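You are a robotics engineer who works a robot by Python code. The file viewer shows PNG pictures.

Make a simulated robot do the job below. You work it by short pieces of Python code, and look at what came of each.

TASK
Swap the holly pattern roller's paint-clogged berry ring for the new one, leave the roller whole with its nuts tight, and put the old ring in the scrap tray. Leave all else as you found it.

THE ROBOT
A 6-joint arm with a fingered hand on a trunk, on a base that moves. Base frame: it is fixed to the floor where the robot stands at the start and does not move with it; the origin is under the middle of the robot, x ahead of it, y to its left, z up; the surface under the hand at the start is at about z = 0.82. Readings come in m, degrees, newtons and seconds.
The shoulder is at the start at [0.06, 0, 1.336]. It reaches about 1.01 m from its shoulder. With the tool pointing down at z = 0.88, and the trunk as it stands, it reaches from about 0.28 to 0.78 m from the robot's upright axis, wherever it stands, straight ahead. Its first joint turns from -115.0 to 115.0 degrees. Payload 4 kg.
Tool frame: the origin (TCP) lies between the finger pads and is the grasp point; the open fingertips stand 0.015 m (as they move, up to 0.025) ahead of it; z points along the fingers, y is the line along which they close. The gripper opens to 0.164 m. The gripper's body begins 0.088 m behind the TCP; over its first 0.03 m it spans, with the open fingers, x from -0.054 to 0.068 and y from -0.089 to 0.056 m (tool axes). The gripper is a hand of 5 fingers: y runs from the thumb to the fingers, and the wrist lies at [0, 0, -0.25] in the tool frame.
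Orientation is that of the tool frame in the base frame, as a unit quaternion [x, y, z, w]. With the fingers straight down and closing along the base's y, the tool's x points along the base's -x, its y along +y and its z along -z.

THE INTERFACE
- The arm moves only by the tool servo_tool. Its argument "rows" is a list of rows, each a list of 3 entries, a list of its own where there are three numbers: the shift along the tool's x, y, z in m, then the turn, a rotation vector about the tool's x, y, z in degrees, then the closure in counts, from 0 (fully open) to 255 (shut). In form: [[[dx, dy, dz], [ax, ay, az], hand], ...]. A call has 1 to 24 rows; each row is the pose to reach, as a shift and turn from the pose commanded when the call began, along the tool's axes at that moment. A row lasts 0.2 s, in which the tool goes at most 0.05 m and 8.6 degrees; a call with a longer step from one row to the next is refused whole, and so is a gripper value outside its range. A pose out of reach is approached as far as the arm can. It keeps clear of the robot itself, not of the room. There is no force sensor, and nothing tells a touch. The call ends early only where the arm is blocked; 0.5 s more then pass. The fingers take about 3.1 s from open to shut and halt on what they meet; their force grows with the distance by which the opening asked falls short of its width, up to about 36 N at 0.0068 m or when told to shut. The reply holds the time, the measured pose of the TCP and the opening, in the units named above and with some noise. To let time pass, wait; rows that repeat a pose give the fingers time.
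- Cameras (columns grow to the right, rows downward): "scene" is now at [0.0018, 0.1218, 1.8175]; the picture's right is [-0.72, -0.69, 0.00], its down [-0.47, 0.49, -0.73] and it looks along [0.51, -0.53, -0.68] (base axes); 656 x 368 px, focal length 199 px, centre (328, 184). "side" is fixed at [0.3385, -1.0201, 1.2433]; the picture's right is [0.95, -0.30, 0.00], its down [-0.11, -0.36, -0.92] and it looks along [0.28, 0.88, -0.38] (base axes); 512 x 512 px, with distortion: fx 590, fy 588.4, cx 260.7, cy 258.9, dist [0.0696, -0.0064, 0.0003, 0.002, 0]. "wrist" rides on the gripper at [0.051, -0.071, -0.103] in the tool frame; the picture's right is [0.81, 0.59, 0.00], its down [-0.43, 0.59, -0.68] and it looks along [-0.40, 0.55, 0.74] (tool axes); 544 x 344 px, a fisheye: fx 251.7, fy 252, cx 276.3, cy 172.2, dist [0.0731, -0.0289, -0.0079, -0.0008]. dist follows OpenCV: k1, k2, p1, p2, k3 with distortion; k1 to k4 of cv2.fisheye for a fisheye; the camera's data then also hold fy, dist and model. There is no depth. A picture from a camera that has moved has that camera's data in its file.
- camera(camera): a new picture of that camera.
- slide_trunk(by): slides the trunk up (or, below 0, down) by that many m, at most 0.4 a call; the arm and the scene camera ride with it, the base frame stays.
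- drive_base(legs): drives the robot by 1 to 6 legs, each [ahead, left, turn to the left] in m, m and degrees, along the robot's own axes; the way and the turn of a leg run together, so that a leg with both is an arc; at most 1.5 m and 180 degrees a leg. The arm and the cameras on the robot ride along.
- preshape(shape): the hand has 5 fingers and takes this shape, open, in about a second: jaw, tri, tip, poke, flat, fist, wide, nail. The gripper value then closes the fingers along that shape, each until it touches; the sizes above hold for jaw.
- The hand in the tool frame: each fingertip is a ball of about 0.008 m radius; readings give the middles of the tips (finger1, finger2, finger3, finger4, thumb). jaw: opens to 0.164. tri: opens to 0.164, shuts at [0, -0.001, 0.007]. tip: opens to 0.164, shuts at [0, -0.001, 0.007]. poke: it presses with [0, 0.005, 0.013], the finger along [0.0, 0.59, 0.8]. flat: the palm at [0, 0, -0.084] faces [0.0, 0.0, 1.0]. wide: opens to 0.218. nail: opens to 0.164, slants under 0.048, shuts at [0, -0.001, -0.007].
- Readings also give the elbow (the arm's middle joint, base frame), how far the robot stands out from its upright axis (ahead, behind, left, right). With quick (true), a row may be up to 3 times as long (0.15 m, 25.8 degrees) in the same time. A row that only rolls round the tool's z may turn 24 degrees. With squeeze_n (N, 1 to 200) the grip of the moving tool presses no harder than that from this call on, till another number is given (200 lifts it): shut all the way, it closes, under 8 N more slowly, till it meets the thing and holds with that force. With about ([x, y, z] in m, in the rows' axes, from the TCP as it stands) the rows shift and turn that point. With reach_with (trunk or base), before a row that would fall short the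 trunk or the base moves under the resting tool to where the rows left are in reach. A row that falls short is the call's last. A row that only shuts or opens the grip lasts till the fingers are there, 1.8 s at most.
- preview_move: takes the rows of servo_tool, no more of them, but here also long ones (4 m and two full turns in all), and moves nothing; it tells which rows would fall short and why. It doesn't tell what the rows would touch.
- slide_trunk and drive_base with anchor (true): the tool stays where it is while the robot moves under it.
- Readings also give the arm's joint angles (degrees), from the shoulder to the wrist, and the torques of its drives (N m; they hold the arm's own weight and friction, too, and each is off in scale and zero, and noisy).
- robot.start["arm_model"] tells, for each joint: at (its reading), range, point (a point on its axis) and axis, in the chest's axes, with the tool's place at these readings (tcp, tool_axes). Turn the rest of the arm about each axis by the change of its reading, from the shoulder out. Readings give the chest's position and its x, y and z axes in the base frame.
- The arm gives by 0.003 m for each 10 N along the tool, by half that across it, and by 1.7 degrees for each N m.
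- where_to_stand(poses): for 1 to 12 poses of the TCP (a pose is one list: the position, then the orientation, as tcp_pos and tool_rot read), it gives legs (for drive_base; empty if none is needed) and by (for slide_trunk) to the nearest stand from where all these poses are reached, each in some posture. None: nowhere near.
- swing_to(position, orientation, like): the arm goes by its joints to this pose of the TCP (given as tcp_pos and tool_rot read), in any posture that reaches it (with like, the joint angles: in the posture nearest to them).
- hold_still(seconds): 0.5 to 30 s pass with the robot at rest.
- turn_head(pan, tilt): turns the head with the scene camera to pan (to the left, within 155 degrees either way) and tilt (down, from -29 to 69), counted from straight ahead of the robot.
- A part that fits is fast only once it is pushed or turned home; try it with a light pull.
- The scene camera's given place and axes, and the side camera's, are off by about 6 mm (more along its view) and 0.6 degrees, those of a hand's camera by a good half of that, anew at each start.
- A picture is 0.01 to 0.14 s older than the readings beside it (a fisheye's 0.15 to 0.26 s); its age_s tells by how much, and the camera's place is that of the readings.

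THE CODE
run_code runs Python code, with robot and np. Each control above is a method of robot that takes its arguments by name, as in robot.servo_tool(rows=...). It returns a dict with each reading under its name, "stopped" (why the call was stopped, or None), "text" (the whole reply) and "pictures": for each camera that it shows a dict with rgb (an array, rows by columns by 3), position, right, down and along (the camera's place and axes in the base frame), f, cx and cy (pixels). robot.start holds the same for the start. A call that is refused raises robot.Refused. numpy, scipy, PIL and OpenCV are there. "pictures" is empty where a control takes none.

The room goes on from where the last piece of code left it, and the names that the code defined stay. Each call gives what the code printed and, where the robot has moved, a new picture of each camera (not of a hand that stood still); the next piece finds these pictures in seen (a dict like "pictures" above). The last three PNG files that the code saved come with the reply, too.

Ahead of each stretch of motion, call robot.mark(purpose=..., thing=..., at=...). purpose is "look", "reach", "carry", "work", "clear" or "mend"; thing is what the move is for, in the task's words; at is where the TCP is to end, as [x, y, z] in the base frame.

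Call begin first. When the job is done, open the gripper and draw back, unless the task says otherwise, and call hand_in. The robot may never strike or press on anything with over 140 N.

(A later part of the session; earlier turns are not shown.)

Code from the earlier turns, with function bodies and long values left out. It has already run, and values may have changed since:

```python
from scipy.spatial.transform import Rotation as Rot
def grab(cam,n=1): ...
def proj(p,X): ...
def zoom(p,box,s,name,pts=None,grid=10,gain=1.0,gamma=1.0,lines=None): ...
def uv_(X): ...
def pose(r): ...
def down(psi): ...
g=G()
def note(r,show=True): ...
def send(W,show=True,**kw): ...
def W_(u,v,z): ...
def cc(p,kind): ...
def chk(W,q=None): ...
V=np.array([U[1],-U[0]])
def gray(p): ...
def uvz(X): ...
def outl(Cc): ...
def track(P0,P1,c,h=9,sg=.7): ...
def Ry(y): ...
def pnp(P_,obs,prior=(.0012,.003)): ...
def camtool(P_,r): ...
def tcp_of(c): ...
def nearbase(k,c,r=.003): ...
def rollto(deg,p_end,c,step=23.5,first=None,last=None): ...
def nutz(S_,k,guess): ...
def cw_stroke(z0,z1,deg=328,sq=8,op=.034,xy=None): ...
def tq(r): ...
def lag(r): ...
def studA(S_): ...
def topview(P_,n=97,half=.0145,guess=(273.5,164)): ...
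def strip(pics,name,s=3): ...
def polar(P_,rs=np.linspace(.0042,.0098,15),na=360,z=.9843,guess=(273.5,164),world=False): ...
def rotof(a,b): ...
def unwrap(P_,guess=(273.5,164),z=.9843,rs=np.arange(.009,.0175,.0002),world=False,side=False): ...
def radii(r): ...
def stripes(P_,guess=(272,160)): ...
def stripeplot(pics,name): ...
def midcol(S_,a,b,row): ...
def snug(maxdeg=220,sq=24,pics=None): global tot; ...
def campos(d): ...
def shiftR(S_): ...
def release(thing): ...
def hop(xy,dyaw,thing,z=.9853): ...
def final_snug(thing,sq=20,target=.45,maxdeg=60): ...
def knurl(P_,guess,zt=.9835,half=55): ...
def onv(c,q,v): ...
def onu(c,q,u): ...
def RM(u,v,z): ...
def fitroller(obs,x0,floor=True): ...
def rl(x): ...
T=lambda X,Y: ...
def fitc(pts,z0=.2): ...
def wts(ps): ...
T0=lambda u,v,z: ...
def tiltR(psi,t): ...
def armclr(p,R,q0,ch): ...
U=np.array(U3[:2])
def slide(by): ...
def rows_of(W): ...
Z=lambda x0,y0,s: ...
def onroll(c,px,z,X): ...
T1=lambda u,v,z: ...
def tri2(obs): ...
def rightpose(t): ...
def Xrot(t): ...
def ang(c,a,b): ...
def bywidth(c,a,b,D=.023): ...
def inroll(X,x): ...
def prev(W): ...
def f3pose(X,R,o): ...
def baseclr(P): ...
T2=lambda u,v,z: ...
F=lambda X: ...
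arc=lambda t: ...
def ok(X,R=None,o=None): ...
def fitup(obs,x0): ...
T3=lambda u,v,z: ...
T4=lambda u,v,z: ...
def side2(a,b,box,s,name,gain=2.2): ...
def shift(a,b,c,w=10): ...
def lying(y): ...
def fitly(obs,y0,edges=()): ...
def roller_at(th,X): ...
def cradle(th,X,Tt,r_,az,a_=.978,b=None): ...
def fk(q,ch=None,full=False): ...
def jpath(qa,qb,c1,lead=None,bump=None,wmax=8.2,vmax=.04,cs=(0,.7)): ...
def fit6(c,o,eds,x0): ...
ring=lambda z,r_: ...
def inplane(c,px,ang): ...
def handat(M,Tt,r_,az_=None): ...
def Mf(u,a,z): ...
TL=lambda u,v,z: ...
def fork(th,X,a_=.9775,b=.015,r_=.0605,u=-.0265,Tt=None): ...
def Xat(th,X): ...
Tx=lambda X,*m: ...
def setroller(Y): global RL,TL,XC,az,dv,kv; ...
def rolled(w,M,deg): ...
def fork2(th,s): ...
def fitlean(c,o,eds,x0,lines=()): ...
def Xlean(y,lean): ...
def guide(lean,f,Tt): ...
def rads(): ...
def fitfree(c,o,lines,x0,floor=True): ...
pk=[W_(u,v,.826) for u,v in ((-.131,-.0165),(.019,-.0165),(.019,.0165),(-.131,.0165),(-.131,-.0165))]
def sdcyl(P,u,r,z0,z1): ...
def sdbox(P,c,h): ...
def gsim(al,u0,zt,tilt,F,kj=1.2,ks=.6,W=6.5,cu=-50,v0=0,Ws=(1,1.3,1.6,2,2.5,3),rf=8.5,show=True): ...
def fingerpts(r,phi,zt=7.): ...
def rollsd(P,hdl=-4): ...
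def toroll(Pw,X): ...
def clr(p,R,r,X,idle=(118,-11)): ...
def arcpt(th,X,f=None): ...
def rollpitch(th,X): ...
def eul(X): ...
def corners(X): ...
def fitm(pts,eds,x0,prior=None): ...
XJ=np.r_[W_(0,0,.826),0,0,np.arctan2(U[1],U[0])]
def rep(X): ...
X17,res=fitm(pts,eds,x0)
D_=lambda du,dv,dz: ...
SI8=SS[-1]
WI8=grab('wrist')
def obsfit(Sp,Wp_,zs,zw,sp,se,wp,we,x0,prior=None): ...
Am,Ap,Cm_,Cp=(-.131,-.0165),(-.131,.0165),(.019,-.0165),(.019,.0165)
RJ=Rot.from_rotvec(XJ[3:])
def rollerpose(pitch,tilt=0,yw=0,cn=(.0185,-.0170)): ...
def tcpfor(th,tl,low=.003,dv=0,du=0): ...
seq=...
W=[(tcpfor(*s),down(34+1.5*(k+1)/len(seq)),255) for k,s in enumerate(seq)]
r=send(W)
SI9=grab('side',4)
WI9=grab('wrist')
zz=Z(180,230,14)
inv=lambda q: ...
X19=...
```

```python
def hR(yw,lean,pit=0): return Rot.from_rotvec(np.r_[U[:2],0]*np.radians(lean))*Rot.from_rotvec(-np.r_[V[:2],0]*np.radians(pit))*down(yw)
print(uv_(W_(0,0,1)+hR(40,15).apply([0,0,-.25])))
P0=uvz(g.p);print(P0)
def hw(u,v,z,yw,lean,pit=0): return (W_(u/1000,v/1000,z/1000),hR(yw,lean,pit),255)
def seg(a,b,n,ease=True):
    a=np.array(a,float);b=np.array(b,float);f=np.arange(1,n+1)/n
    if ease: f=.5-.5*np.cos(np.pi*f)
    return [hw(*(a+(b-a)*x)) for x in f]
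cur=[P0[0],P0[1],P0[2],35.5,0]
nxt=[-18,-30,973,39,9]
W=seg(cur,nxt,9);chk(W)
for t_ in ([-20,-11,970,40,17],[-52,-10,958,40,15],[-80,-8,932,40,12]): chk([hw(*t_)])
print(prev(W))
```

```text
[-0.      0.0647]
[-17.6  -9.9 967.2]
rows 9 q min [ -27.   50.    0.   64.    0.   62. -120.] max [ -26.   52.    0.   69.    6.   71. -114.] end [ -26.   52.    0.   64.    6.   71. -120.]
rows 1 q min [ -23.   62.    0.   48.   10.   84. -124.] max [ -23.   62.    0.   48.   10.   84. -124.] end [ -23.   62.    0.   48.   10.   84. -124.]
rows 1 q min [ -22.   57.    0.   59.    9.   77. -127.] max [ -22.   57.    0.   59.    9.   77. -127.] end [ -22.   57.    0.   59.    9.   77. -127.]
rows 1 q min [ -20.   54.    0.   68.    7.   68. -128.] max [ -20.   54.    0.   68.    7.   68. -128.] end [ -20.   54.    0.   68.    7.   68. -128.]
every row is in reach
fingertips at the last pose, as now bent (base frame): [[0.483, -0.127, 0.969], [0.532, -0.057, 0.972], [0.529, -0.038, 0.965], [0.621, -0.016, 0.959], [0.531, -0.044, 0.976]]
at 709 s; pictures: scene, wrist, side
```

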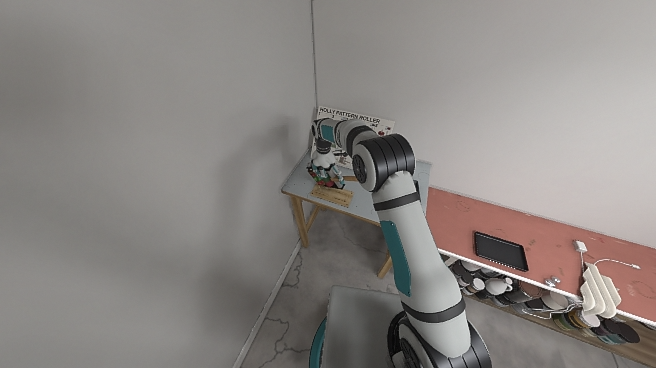

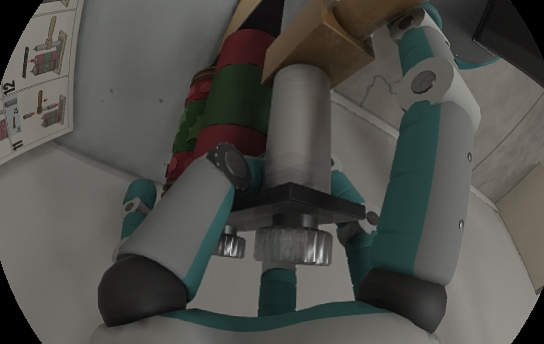

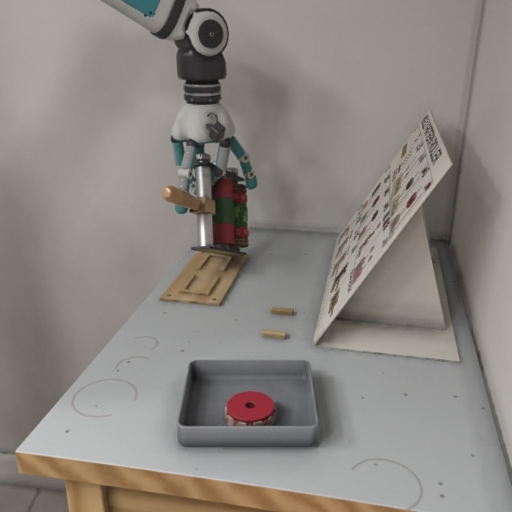

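```python
SJ0=grab('side',3);WJ0=grab('wrist');CJ0=grab('scene',2)
zoom(SJ0,(130,125,270,305),6,'/tmp/s.png',grid=10,gamma=.8,lines=[proj(cc(SJ0,'side'),L) for L in rl(X19)[:1]])
zoom(WJ0,(150,0,450,280),3.4,'/tmp/w.png',grid=20,gamma=.7)
zoom(CJ0,(295,150,365,215),15,'/tmp/c.png',grid=10,gamma=.8,lines=[proj(cc(CJ0,'scene'),pk)])
```

```text
at 712 s; pictures: s.png, w.png, c.png
```

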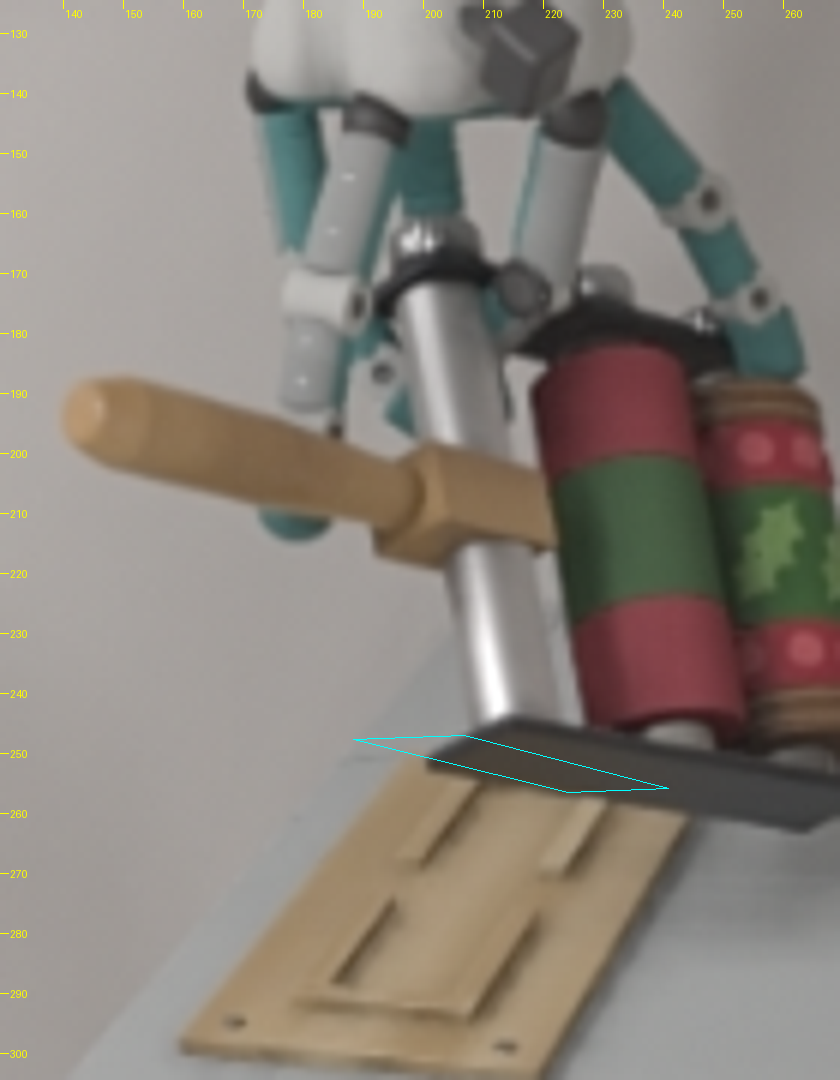

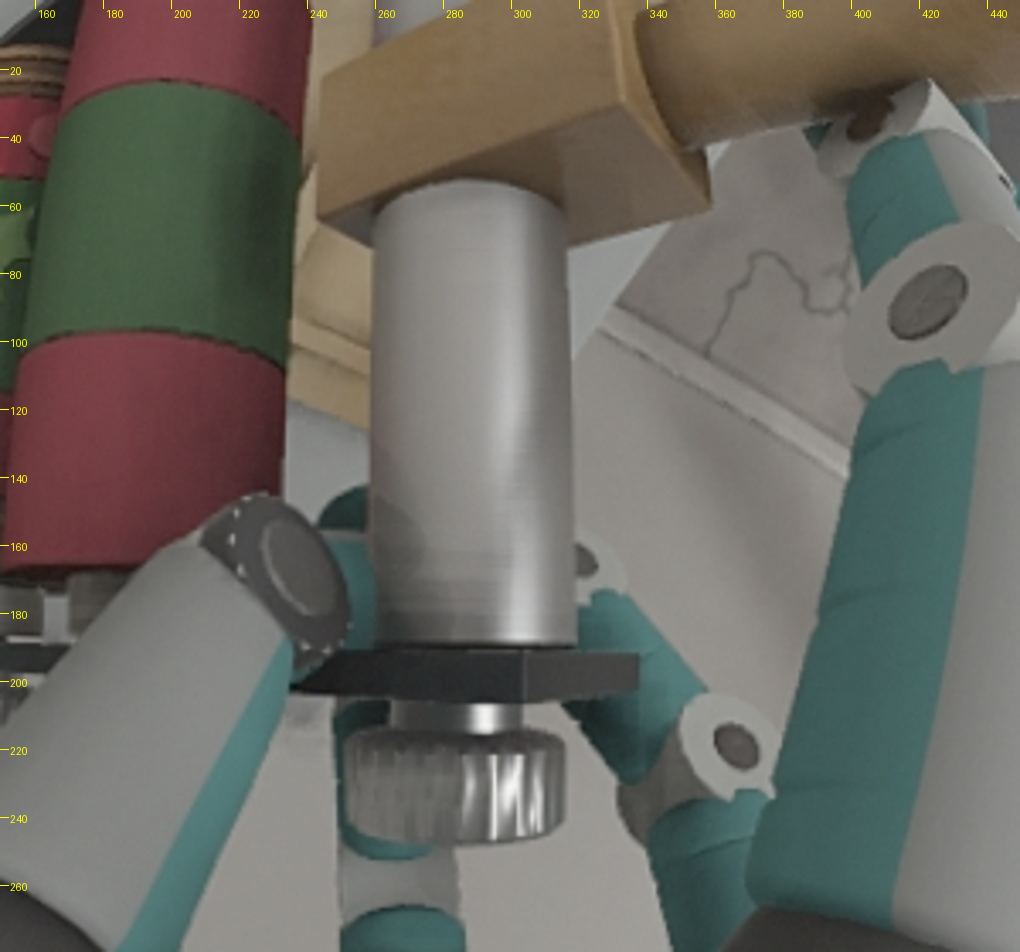

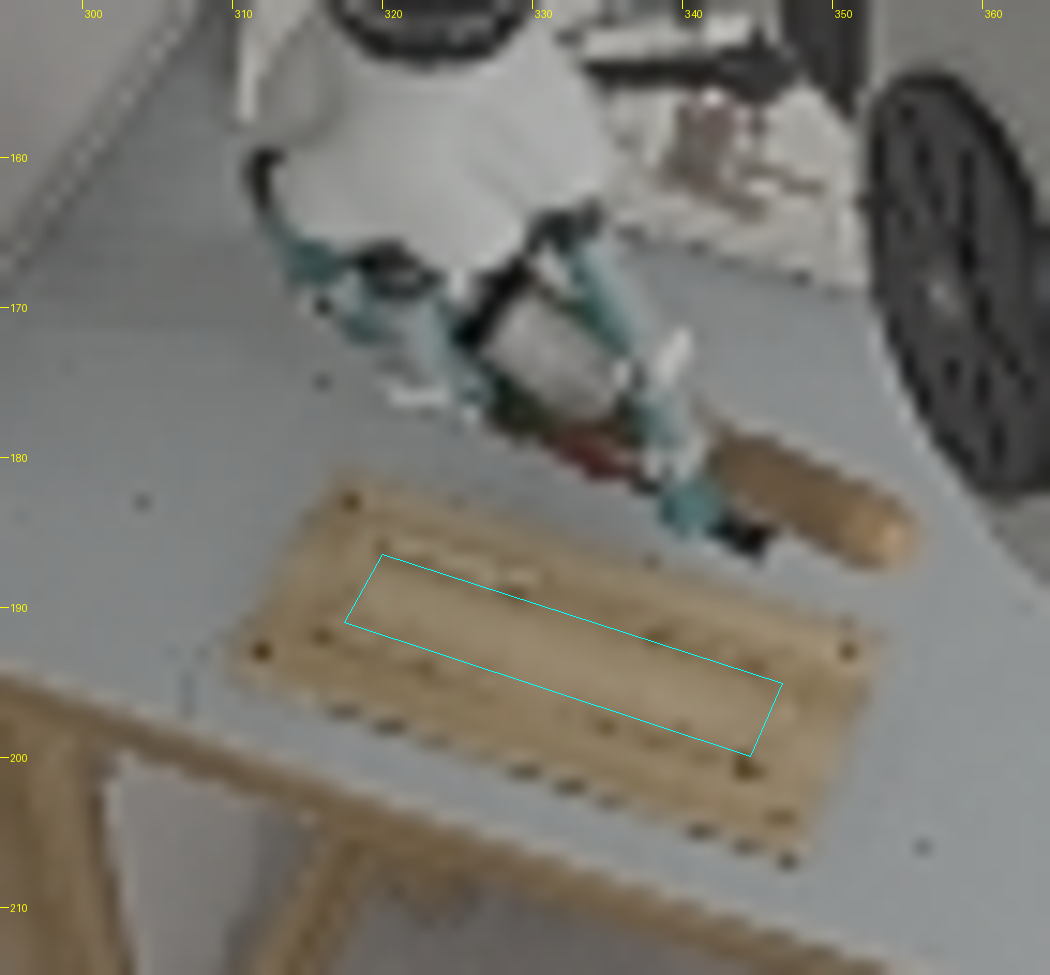

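```python
SJ1=grab('side',3);WJ1=grab('wrist')
zoom(SJ1,(130,125,300,305),6,'/tmp/s.png',grid=10,gamma=.8)
zoom(WJ1,(100,0,450,280),3.4,'/tmp/w.png',grid=20,gamma=.7)
print(np.abs(SJ1['avg']-SJ0['avg'])[150:270,140:290].mean(),np.abs(SJ1['avg']-SJ0['avg'])[20:100,300:400].mean())
```

```text
2.1409752 0.5776805
at 715 s; pictures: s.png, w.png
```

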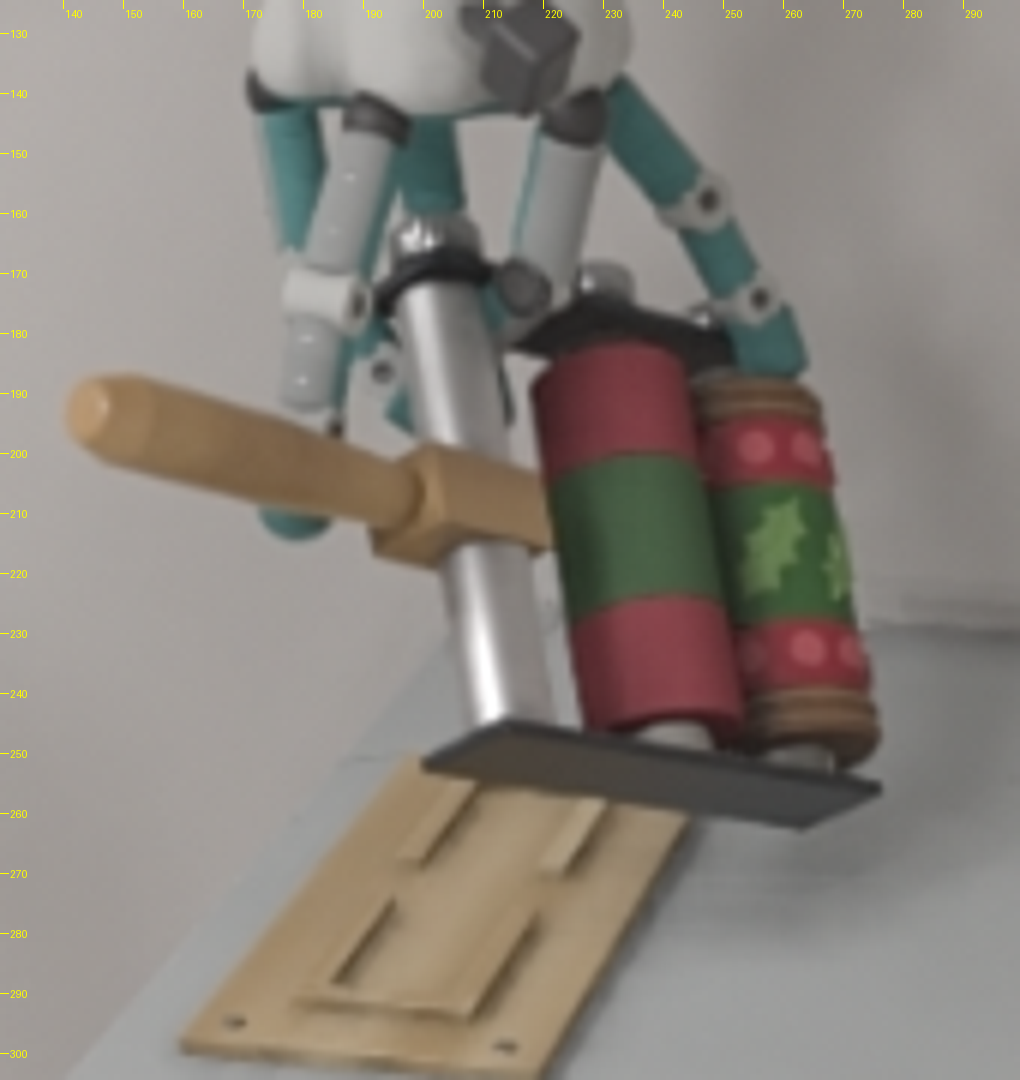

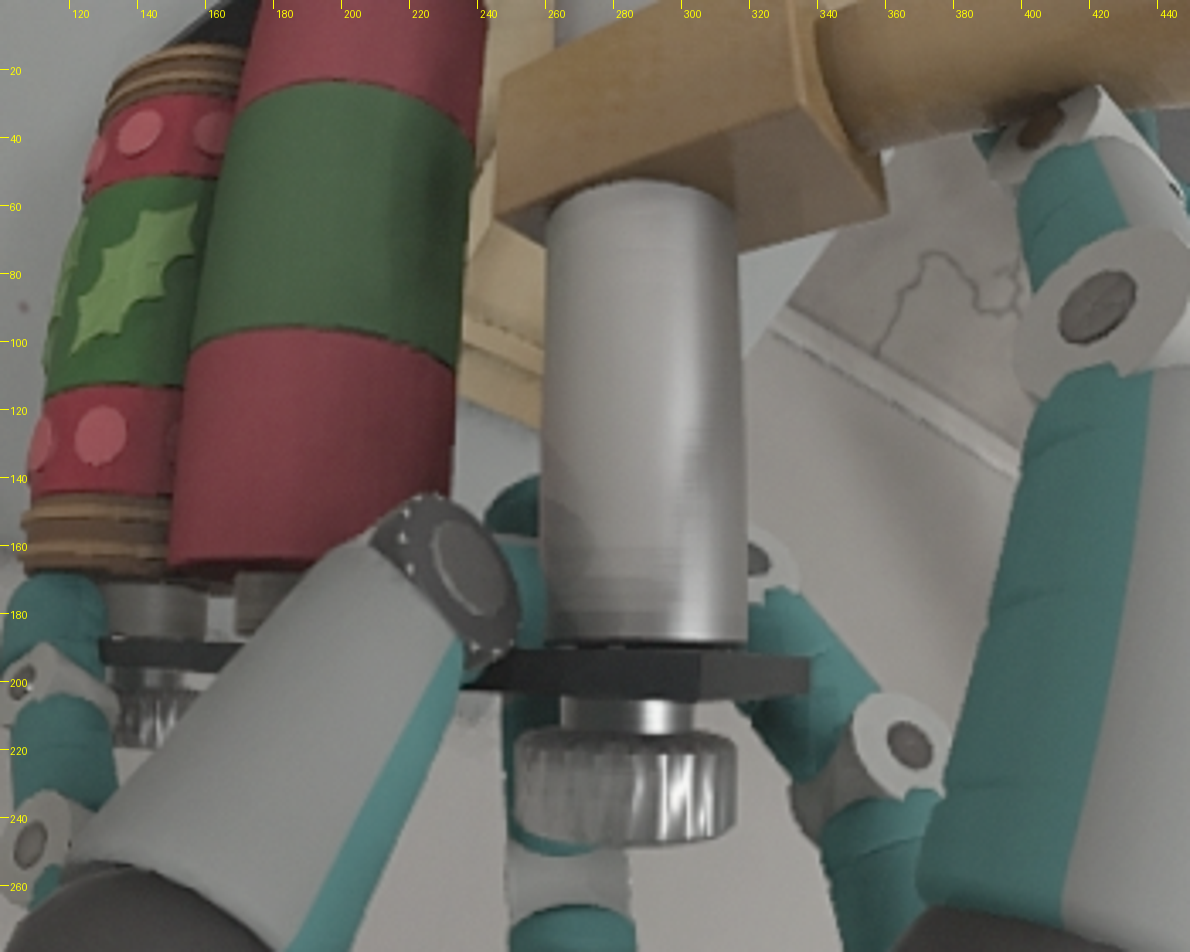

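```python
X20=obsfit(SJ1,WJ1,Z(130,125,6),Z(100,0,3.4),
 [(Am+(.826,),(422,771)),(Ap+(.826,),(510,728)),(Cm_+(.826,),(802,829)),(Cp+(.826,),(882,791))],
 [(-.112,q) for q in ((403,340),(488,330),(462,690),(549,690))]+[(-.052,q) for q in ((535,420),(578,690),(697,440),(740,690))]+[(0,q) for q in ((838,480),(872,680))],
 [(Am+(.964,),(809,658)),(Am+(.968,),(808,693)),(Ap+(.964,),(699,652)),(Ap+(.968,),(699,700))],
 [(-.112,q) for q in ((546,260),(540,600),(738,260),(747,600))]+[(-.052,q) for q in ((235,120),(170,520),(475,150),(453,460))]+[(0,q) for q in ((92,170),(32,480))],rollerpose(24,-20,-20,cn=(.0,.08)))
print('com',uvz(Tx(X20,-.05,0,.897)))
zoom(SJ1,(130,125,300,305),6,'/tmp/s.png',grid=10,gamma=.8,lines=[proj(cc(SJ1,'side'),L) for L in rl(X20)])
```

```text
[ 0.6 -0.6 -1.9  0.3  1.2 -0.3  1.6  0.8  1.4  0.6  1.5  0.2  1.3  0.2  1.2 -0.3  2.  -2.7 -0.2 -1.   1.   0.6 -0.1  0.1  1.1  0.5 -0.4 -1.1  0.9
  1.5  1.1  1.3 -0.4 -0.1  2.   1.9]
yaw,pitch,roll [-35.7  22.3 -35.1]  edge-first (XZY) [-33.9 -17.5  38. ]
corners C-,C+,A-,A+ [[-7.2, 89.8, 833.6], [-17.1, 115.9, 851.2], [-120.0, 8.8, 890.4], [-129.9, 34.9, 908.0]]
tcp uvz [-15.8  -9.3 965.3] in roller [-90.8 -22.2 949. ] tips [[-165.0, -6.0, 894.0], [-96.0, -18.0, 944.0], [-88.0, -36.0, 950.0], [-3.0, 5.0, 967.0], [-94.0, -28.0, 956.0]]
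com [-22.4  45.2 922.3]
at 715 s; pictures: s.png
```

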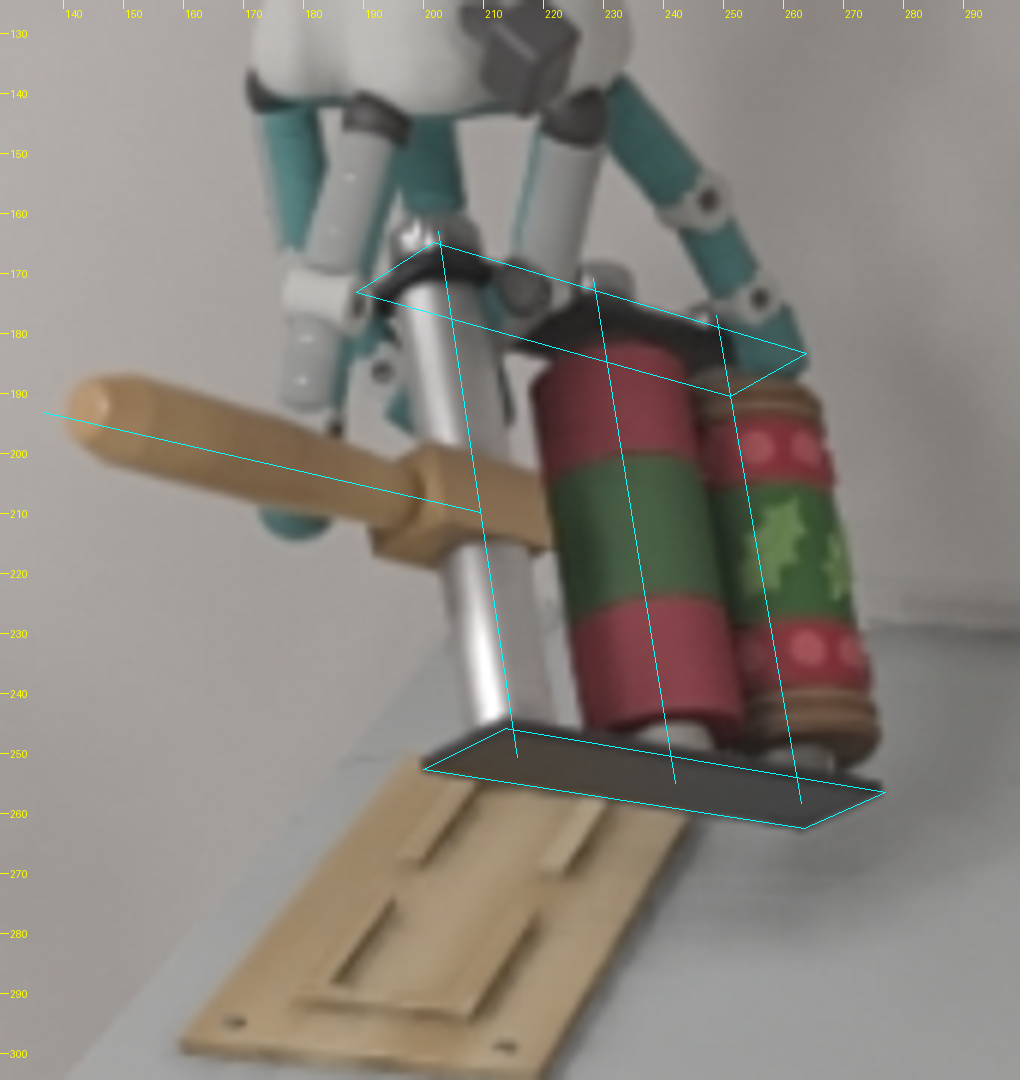

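```python
r=robot.hold_still(seconds=.5);note(r)
p,R=pose(r);print(np.round(toroll(p+R.apply(np.array(r['fingertips'])),X20)))
SJ2=grab('side',3);print(np.abs(SJ1['avg']-SJ2['avg'])[150:270,140:290].mean())
zoom(SJ2,(235,225,300,290),14,'/tmp/s.png',grid=10,gamma=1.2,gain=1.4)
WJ2=grab('wrist',2);zoom(WJ2,(0,0,544,344),2.4,'/tmp/w.png',grid=50,gamma=.7,lines=[proj(cc(WJ2,'wrist'),L) for L in rl(X20)])
```

```text
t 718.5 stop None tcp [ 0.5528 -0.0591  0.9641] err mm [-1.   0.6 -3.1] rot err [0.5 0.8 0. ] yaw 35.5 open 0.0
  q [-27.4, 50.1, 0.0, 68.5, 0.7, 61.9, -113.7] tq [0.24, -32.4, 1.03, -15.42, -0.15, -0.31, -0.34] chest z 1.1791
  tips [[86.3, -21.2, 6.3], [7.8, -4.7, -0.4], [-3.7, -7.2, 2.8], [-88.9, -46.9, 1.2], [0.2, 10.2, -3.0]]
[[-165.  -14.  897.]
 [ -99.  -20.  942.]
 [ -87.  -19.  943.]
 [  -3.   20.  959.]
 [ -96.  -31.  955.]]
2.8027775
at 719 s; pictures: scene, wrist, side, s.png, w.png
```

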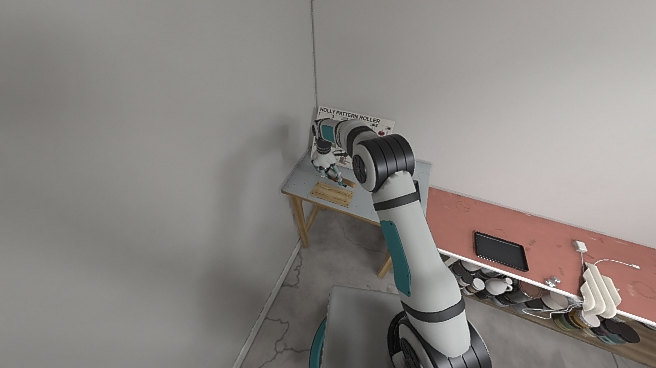

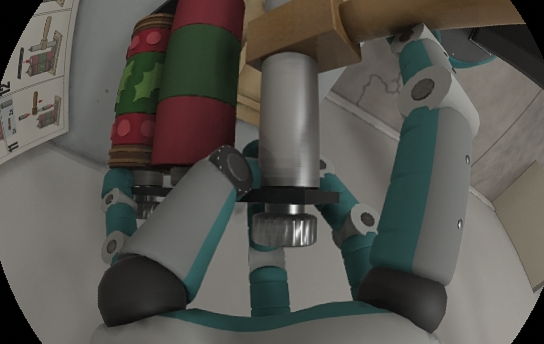

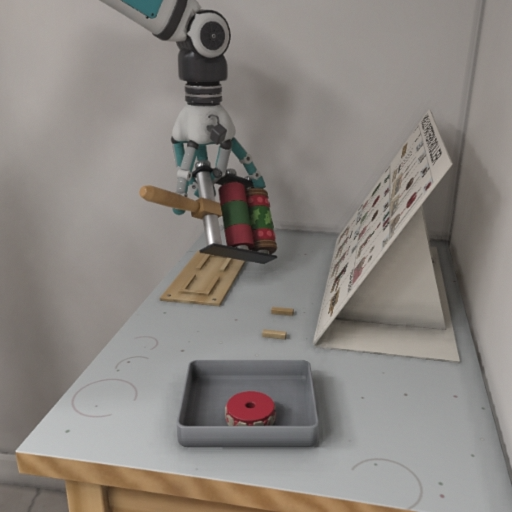

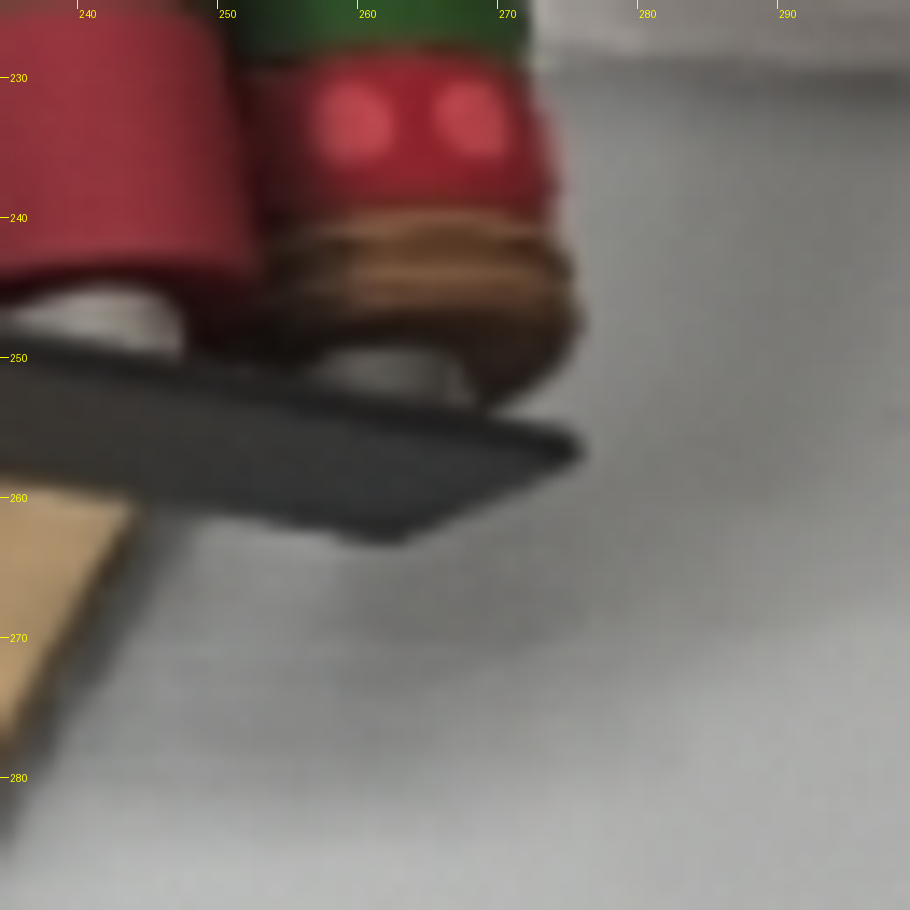

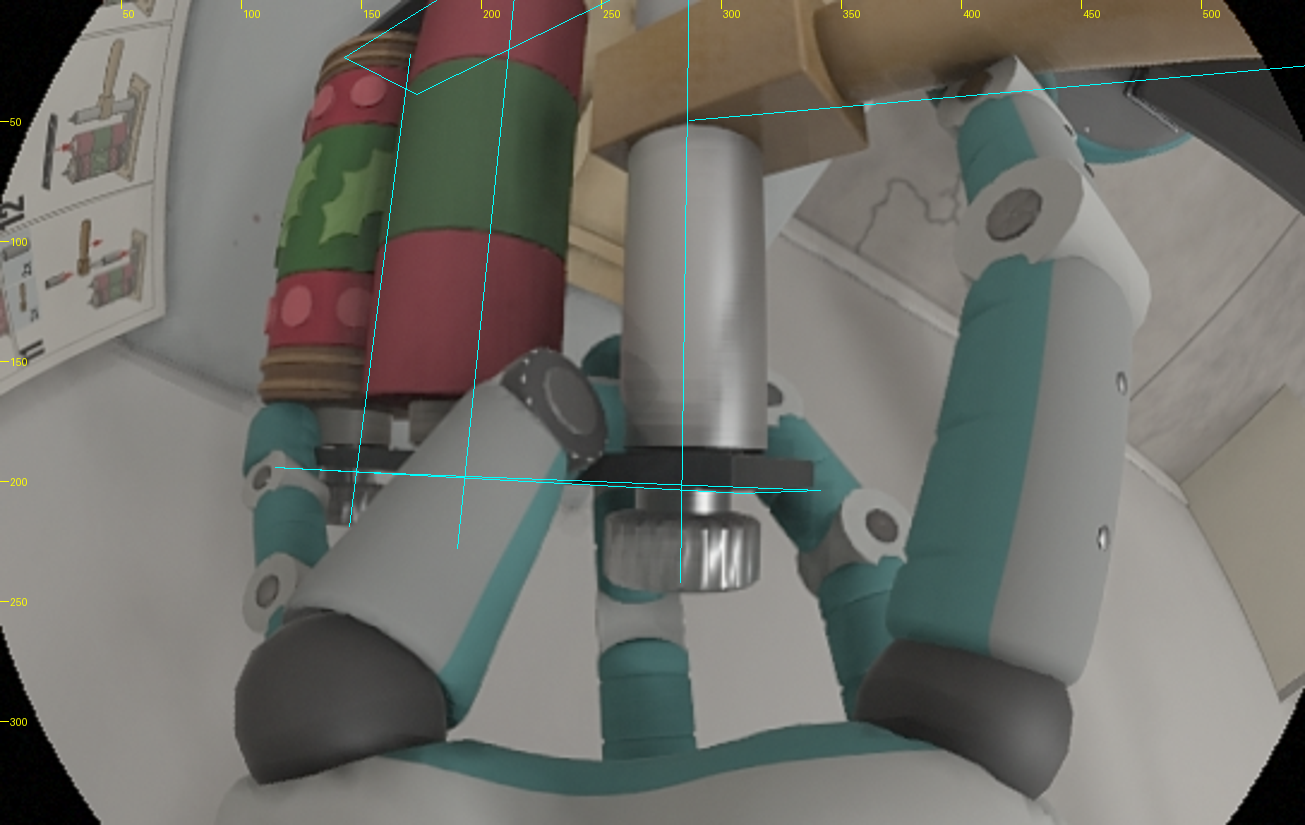

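```python
P0=uvz(g.p);W=seg([P0[0],P0[1],P0[2],35.5,0],[-15,-22,1006,37,0],7)
robot.mark(purpose="mend",thing="holly pattern roller",at=[float(v) for v in W[-1][0]])
r=send(W,squeeze_n=12)
r=robot.hold_still(seconds=1.);note(r)
SJ3=grab('side');WJ3=grab('wrist')
zoom(SJ3,(130,105,300,305),5.4,'/tmp/s.png',grid=10,gamma=.8)
zoom(WJ3,(100,0,450,280),3.4,'/tmp/w.png',grid=20,gamma=.7)
```

```text
t 720.6 stop None tcp [ 0.5455 -0.0506  1.0014] err mm [ 1.   0.8 -4.6] rot err [ 0.6  0.8 -0.2] yaw 36.8 open 0.0
  q [-28.2, 46.2, 0.0, 69.7, 0.9, 64.6, -114.3] tq [0.4, -32.04, 1.75, -15.83, -0.15, -0.26, -0.41] chest z 1.179
  tips [[87.1, -21.8, 5.9], [7.2, -2.7, 1.2], [-4.2, -5.4, 3.0], [-89.2, -45.6, 0.3], [0.1, 9.2, -1.4]]
t 721.6 stop None tcp [ 0.5457 -0.0509  1.0016] err mm [ 1.2  0.5 -4.4] rot err [ 0.6  0.7 -0.3] yaw 36.7 open 0.0
  q [-28.2, 46.0, 0.0, 69.9, 0.8, 64.4, -114.1] tq [0.44, -31.53, 1.39, -16.17, 0.13, -0.54, -0.47] chest z 1.179
  tips [[85.8, -21.2, 7.2], [7.2, -2.7, 1.2], [-4.2, -5.4, 3.0], [-89.2, -45.6, 0.3], [0.1, 9.2, -1.4]]
at 722 s; pictures: scene, wrist, side, s.png, w.png
```

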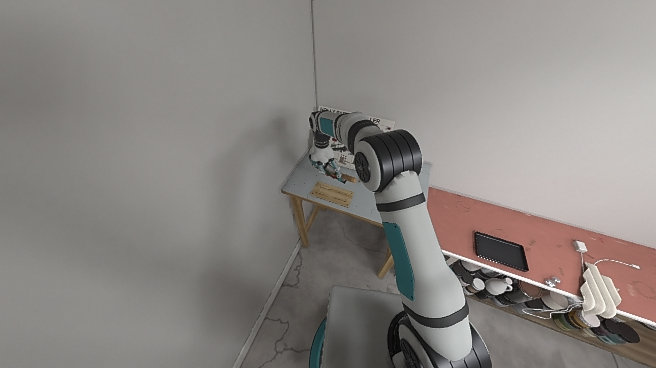

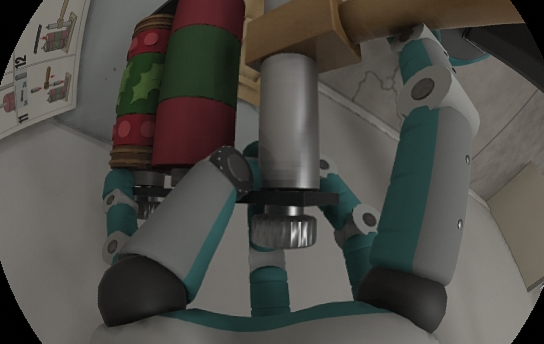

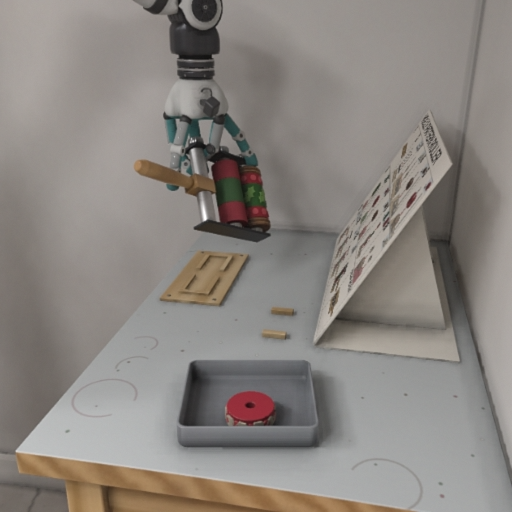

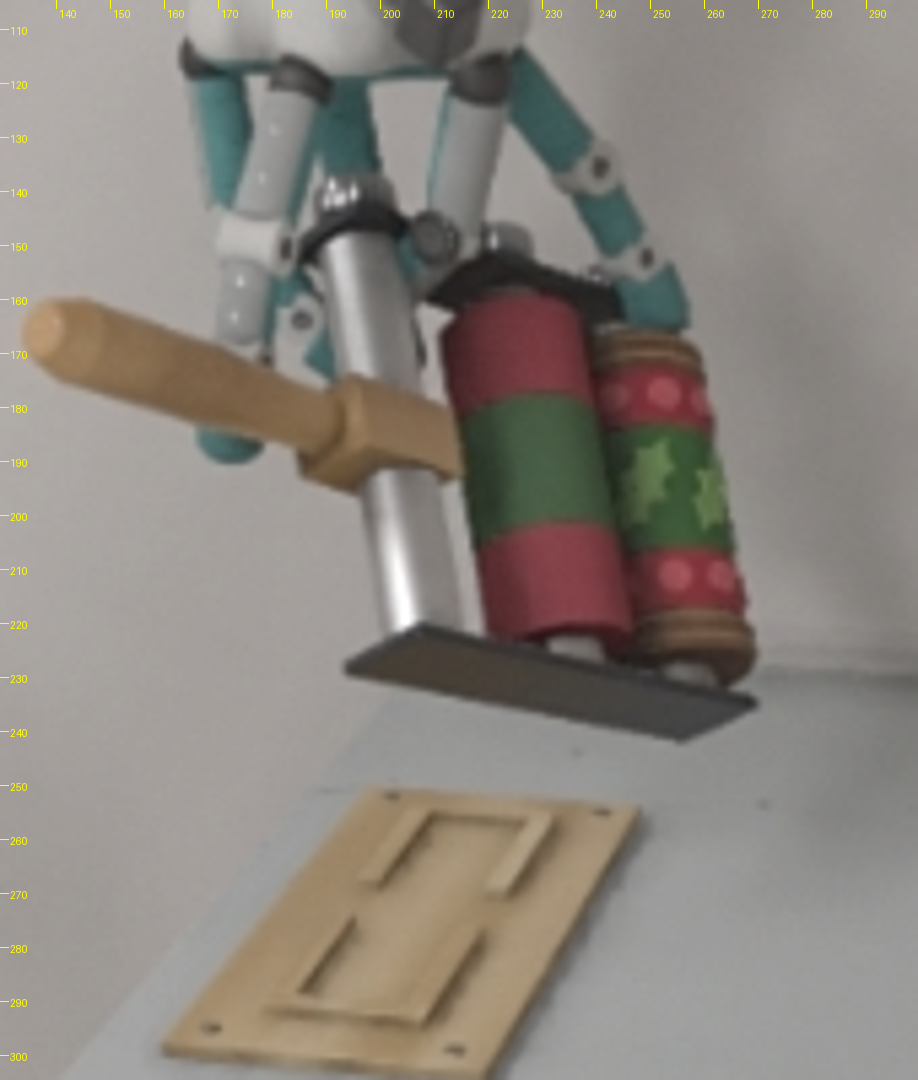

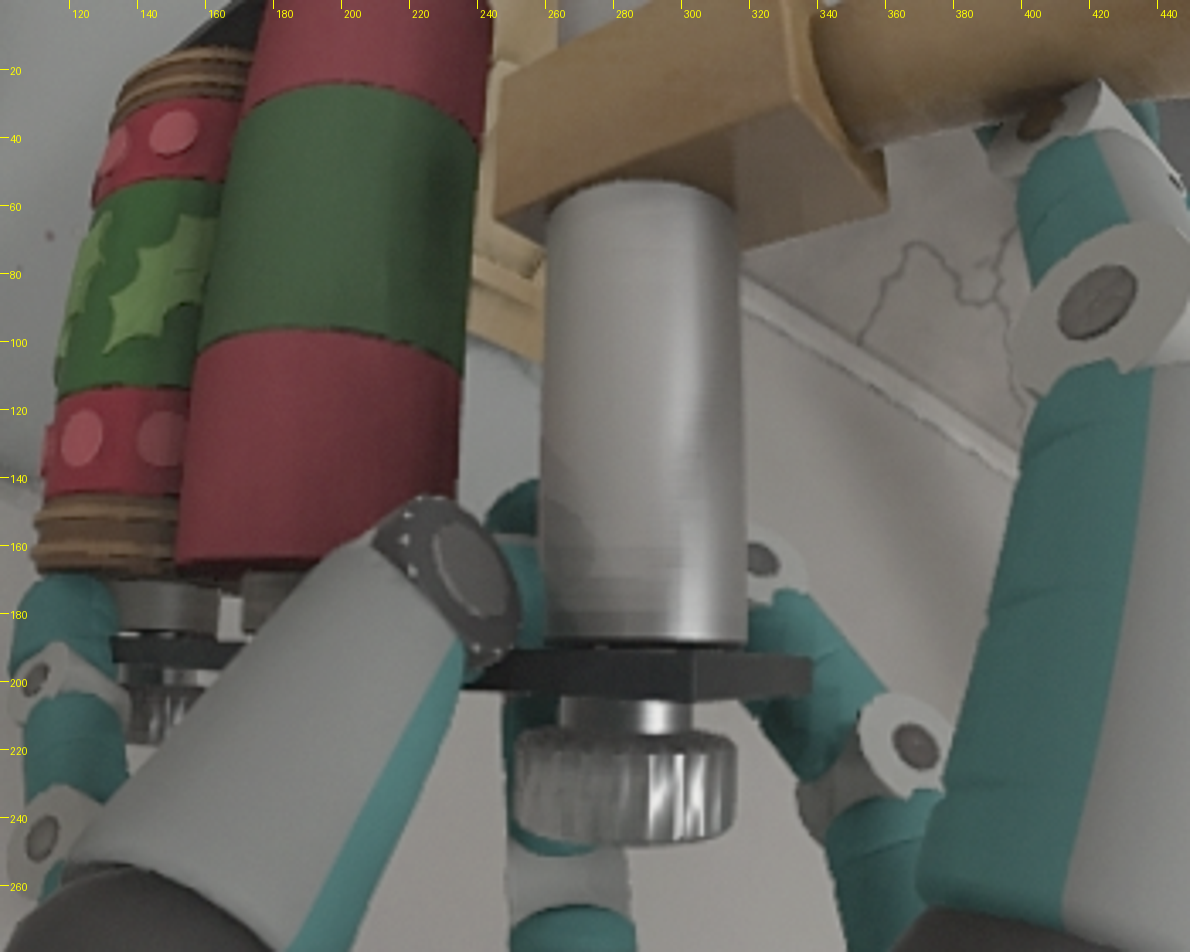

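```python
r=send([(g.p,g.R,255)]*4,squeeze_n=9)
SJ4=grab('side');WJ4=grab('wrist')
zoom(SJ4,(130,105,300,305),5.4,'/tmp/s.png',grid=10,gamma=.8)
zoom(WJ4,(100,0,450,280),3.4,'/tmp/w.png',grid=20,gamma=.7)
```

```text
t 725.8 stop None tcp [ 0.5455 -0.051   1.0017] err mm [ 1.   0.4 -4.3] rot err [ 0.4  0.9 -0. ] yaw 37.0 open 0.0
  q [-28.2, 46.2, 0.0, 69.6, 0.7, 64.7, -114.3] tq [1.09, -31.65, 1.37, -16.03, -0.24, -0.7, -0.33] chest z 1.179
  tips [[86.9, -23.9, 5.9], [8.3, -2.0, 1.7], [-5.3, -4.7, 4.3], [-89.8, -42.2, 1.7], [0.1, 8.1, -1.1]]
at 726 s; pictures: scene, wrist, side, s.png, w.png
```

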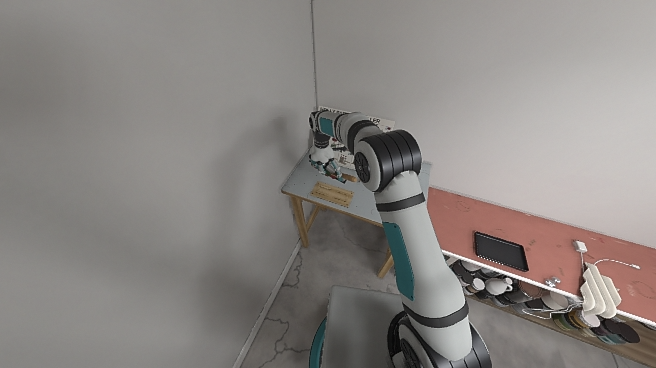

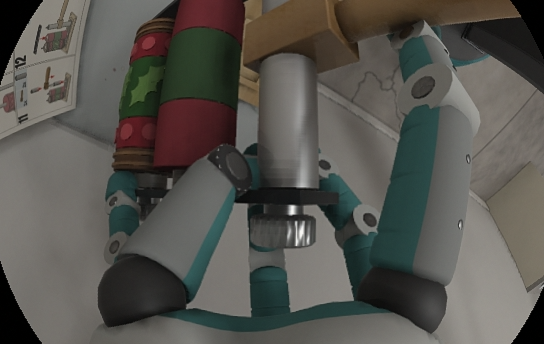

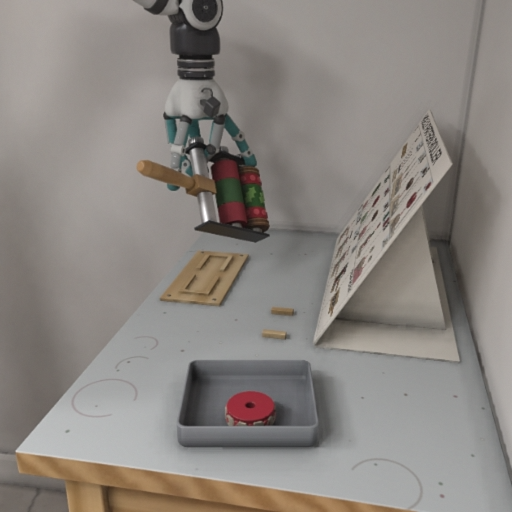

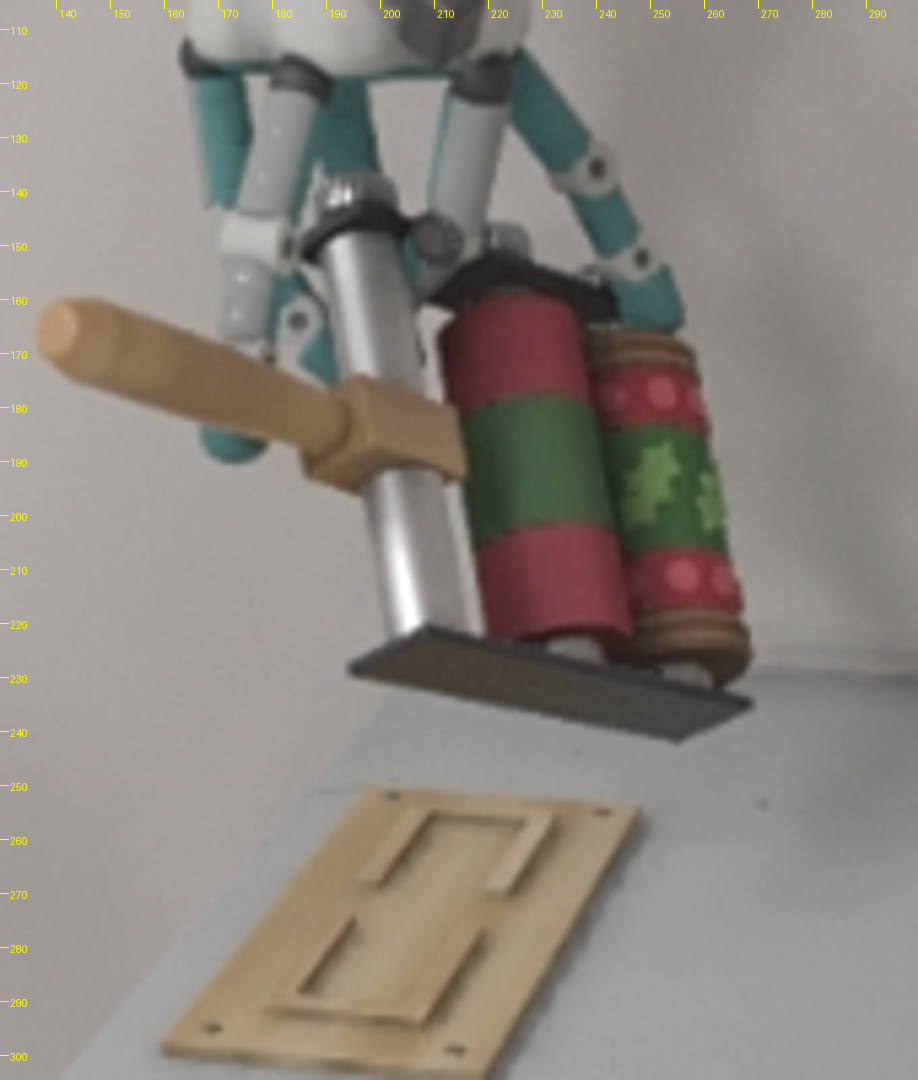

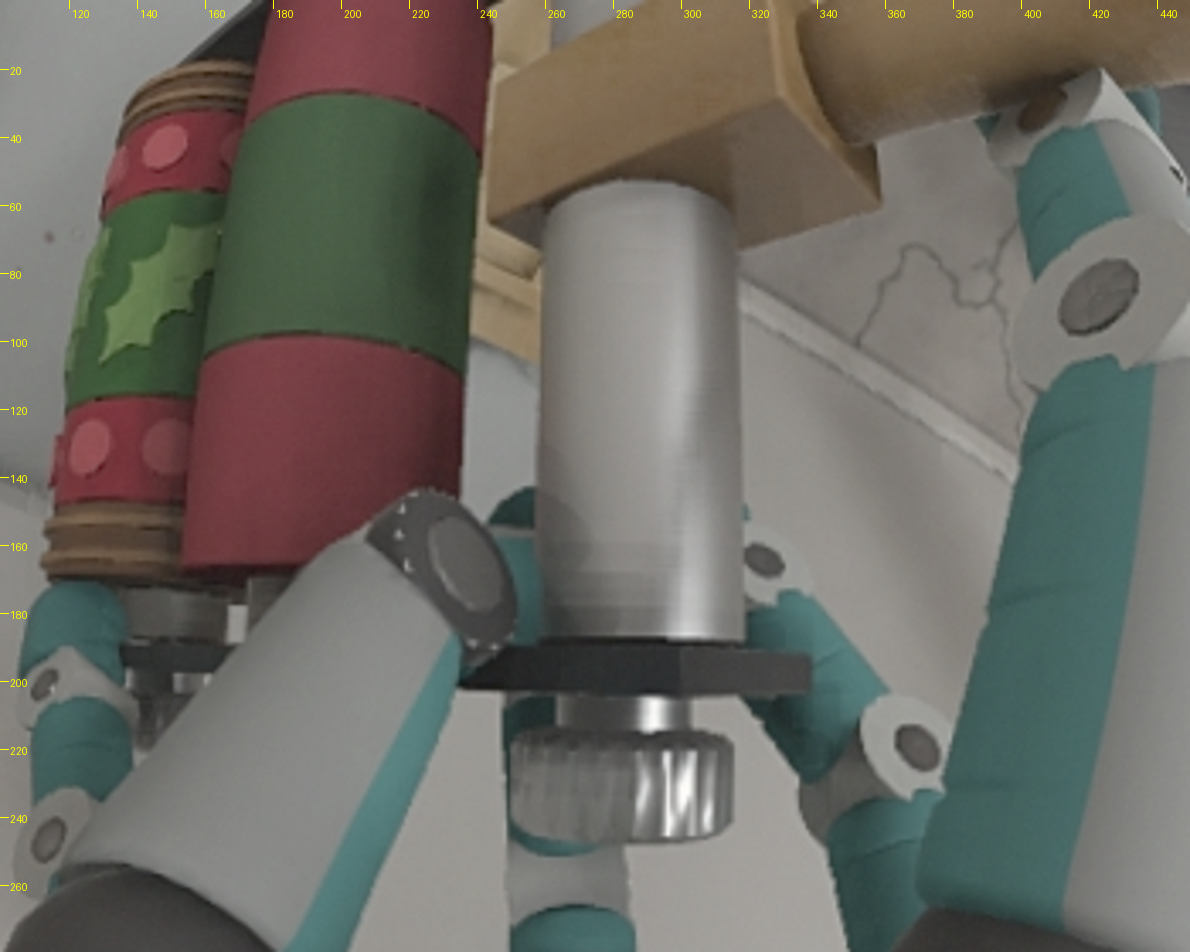

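```python
r=send([(g.p,g.R,255)]*5,squeeze_n=6.5)
SJ5=grab('side');WJ5=grab('wrist')
zoom(SJ5,(130,105,300,305),5.4,'/tmp/s.png',grid=10,gamma=.8)
zoom(WJ5,(100,0,450,280),3.4,'/tmp/w.png',grid=20,gamma=.7)
```

```text
t 730.3 stop None tcp [ 0.5455 -0.0502  1.004 ] err mm [ 1.   1.2 -2. ] rot err [0.4 0.6 0.1] yaw 37.1 open 0.0
  q [-28.2, 46.0, 0.0, 69.7, 0.7, 64.5, -114.3] tq [1.06, -30.78, 1.51, -15.87, -0.12, 0.31, -0.41] chest z 1.1791
  tips [[88.7, -27.1, 3.6], [8.9, 6.8, 6.8], [-8.7, 0.8, 7.5], [-95.0, -30.5, 2.0], [0.5, 1.7, 4.1]]
at 730 s; pictures: scene, wrist, side, s.png, w.png
```

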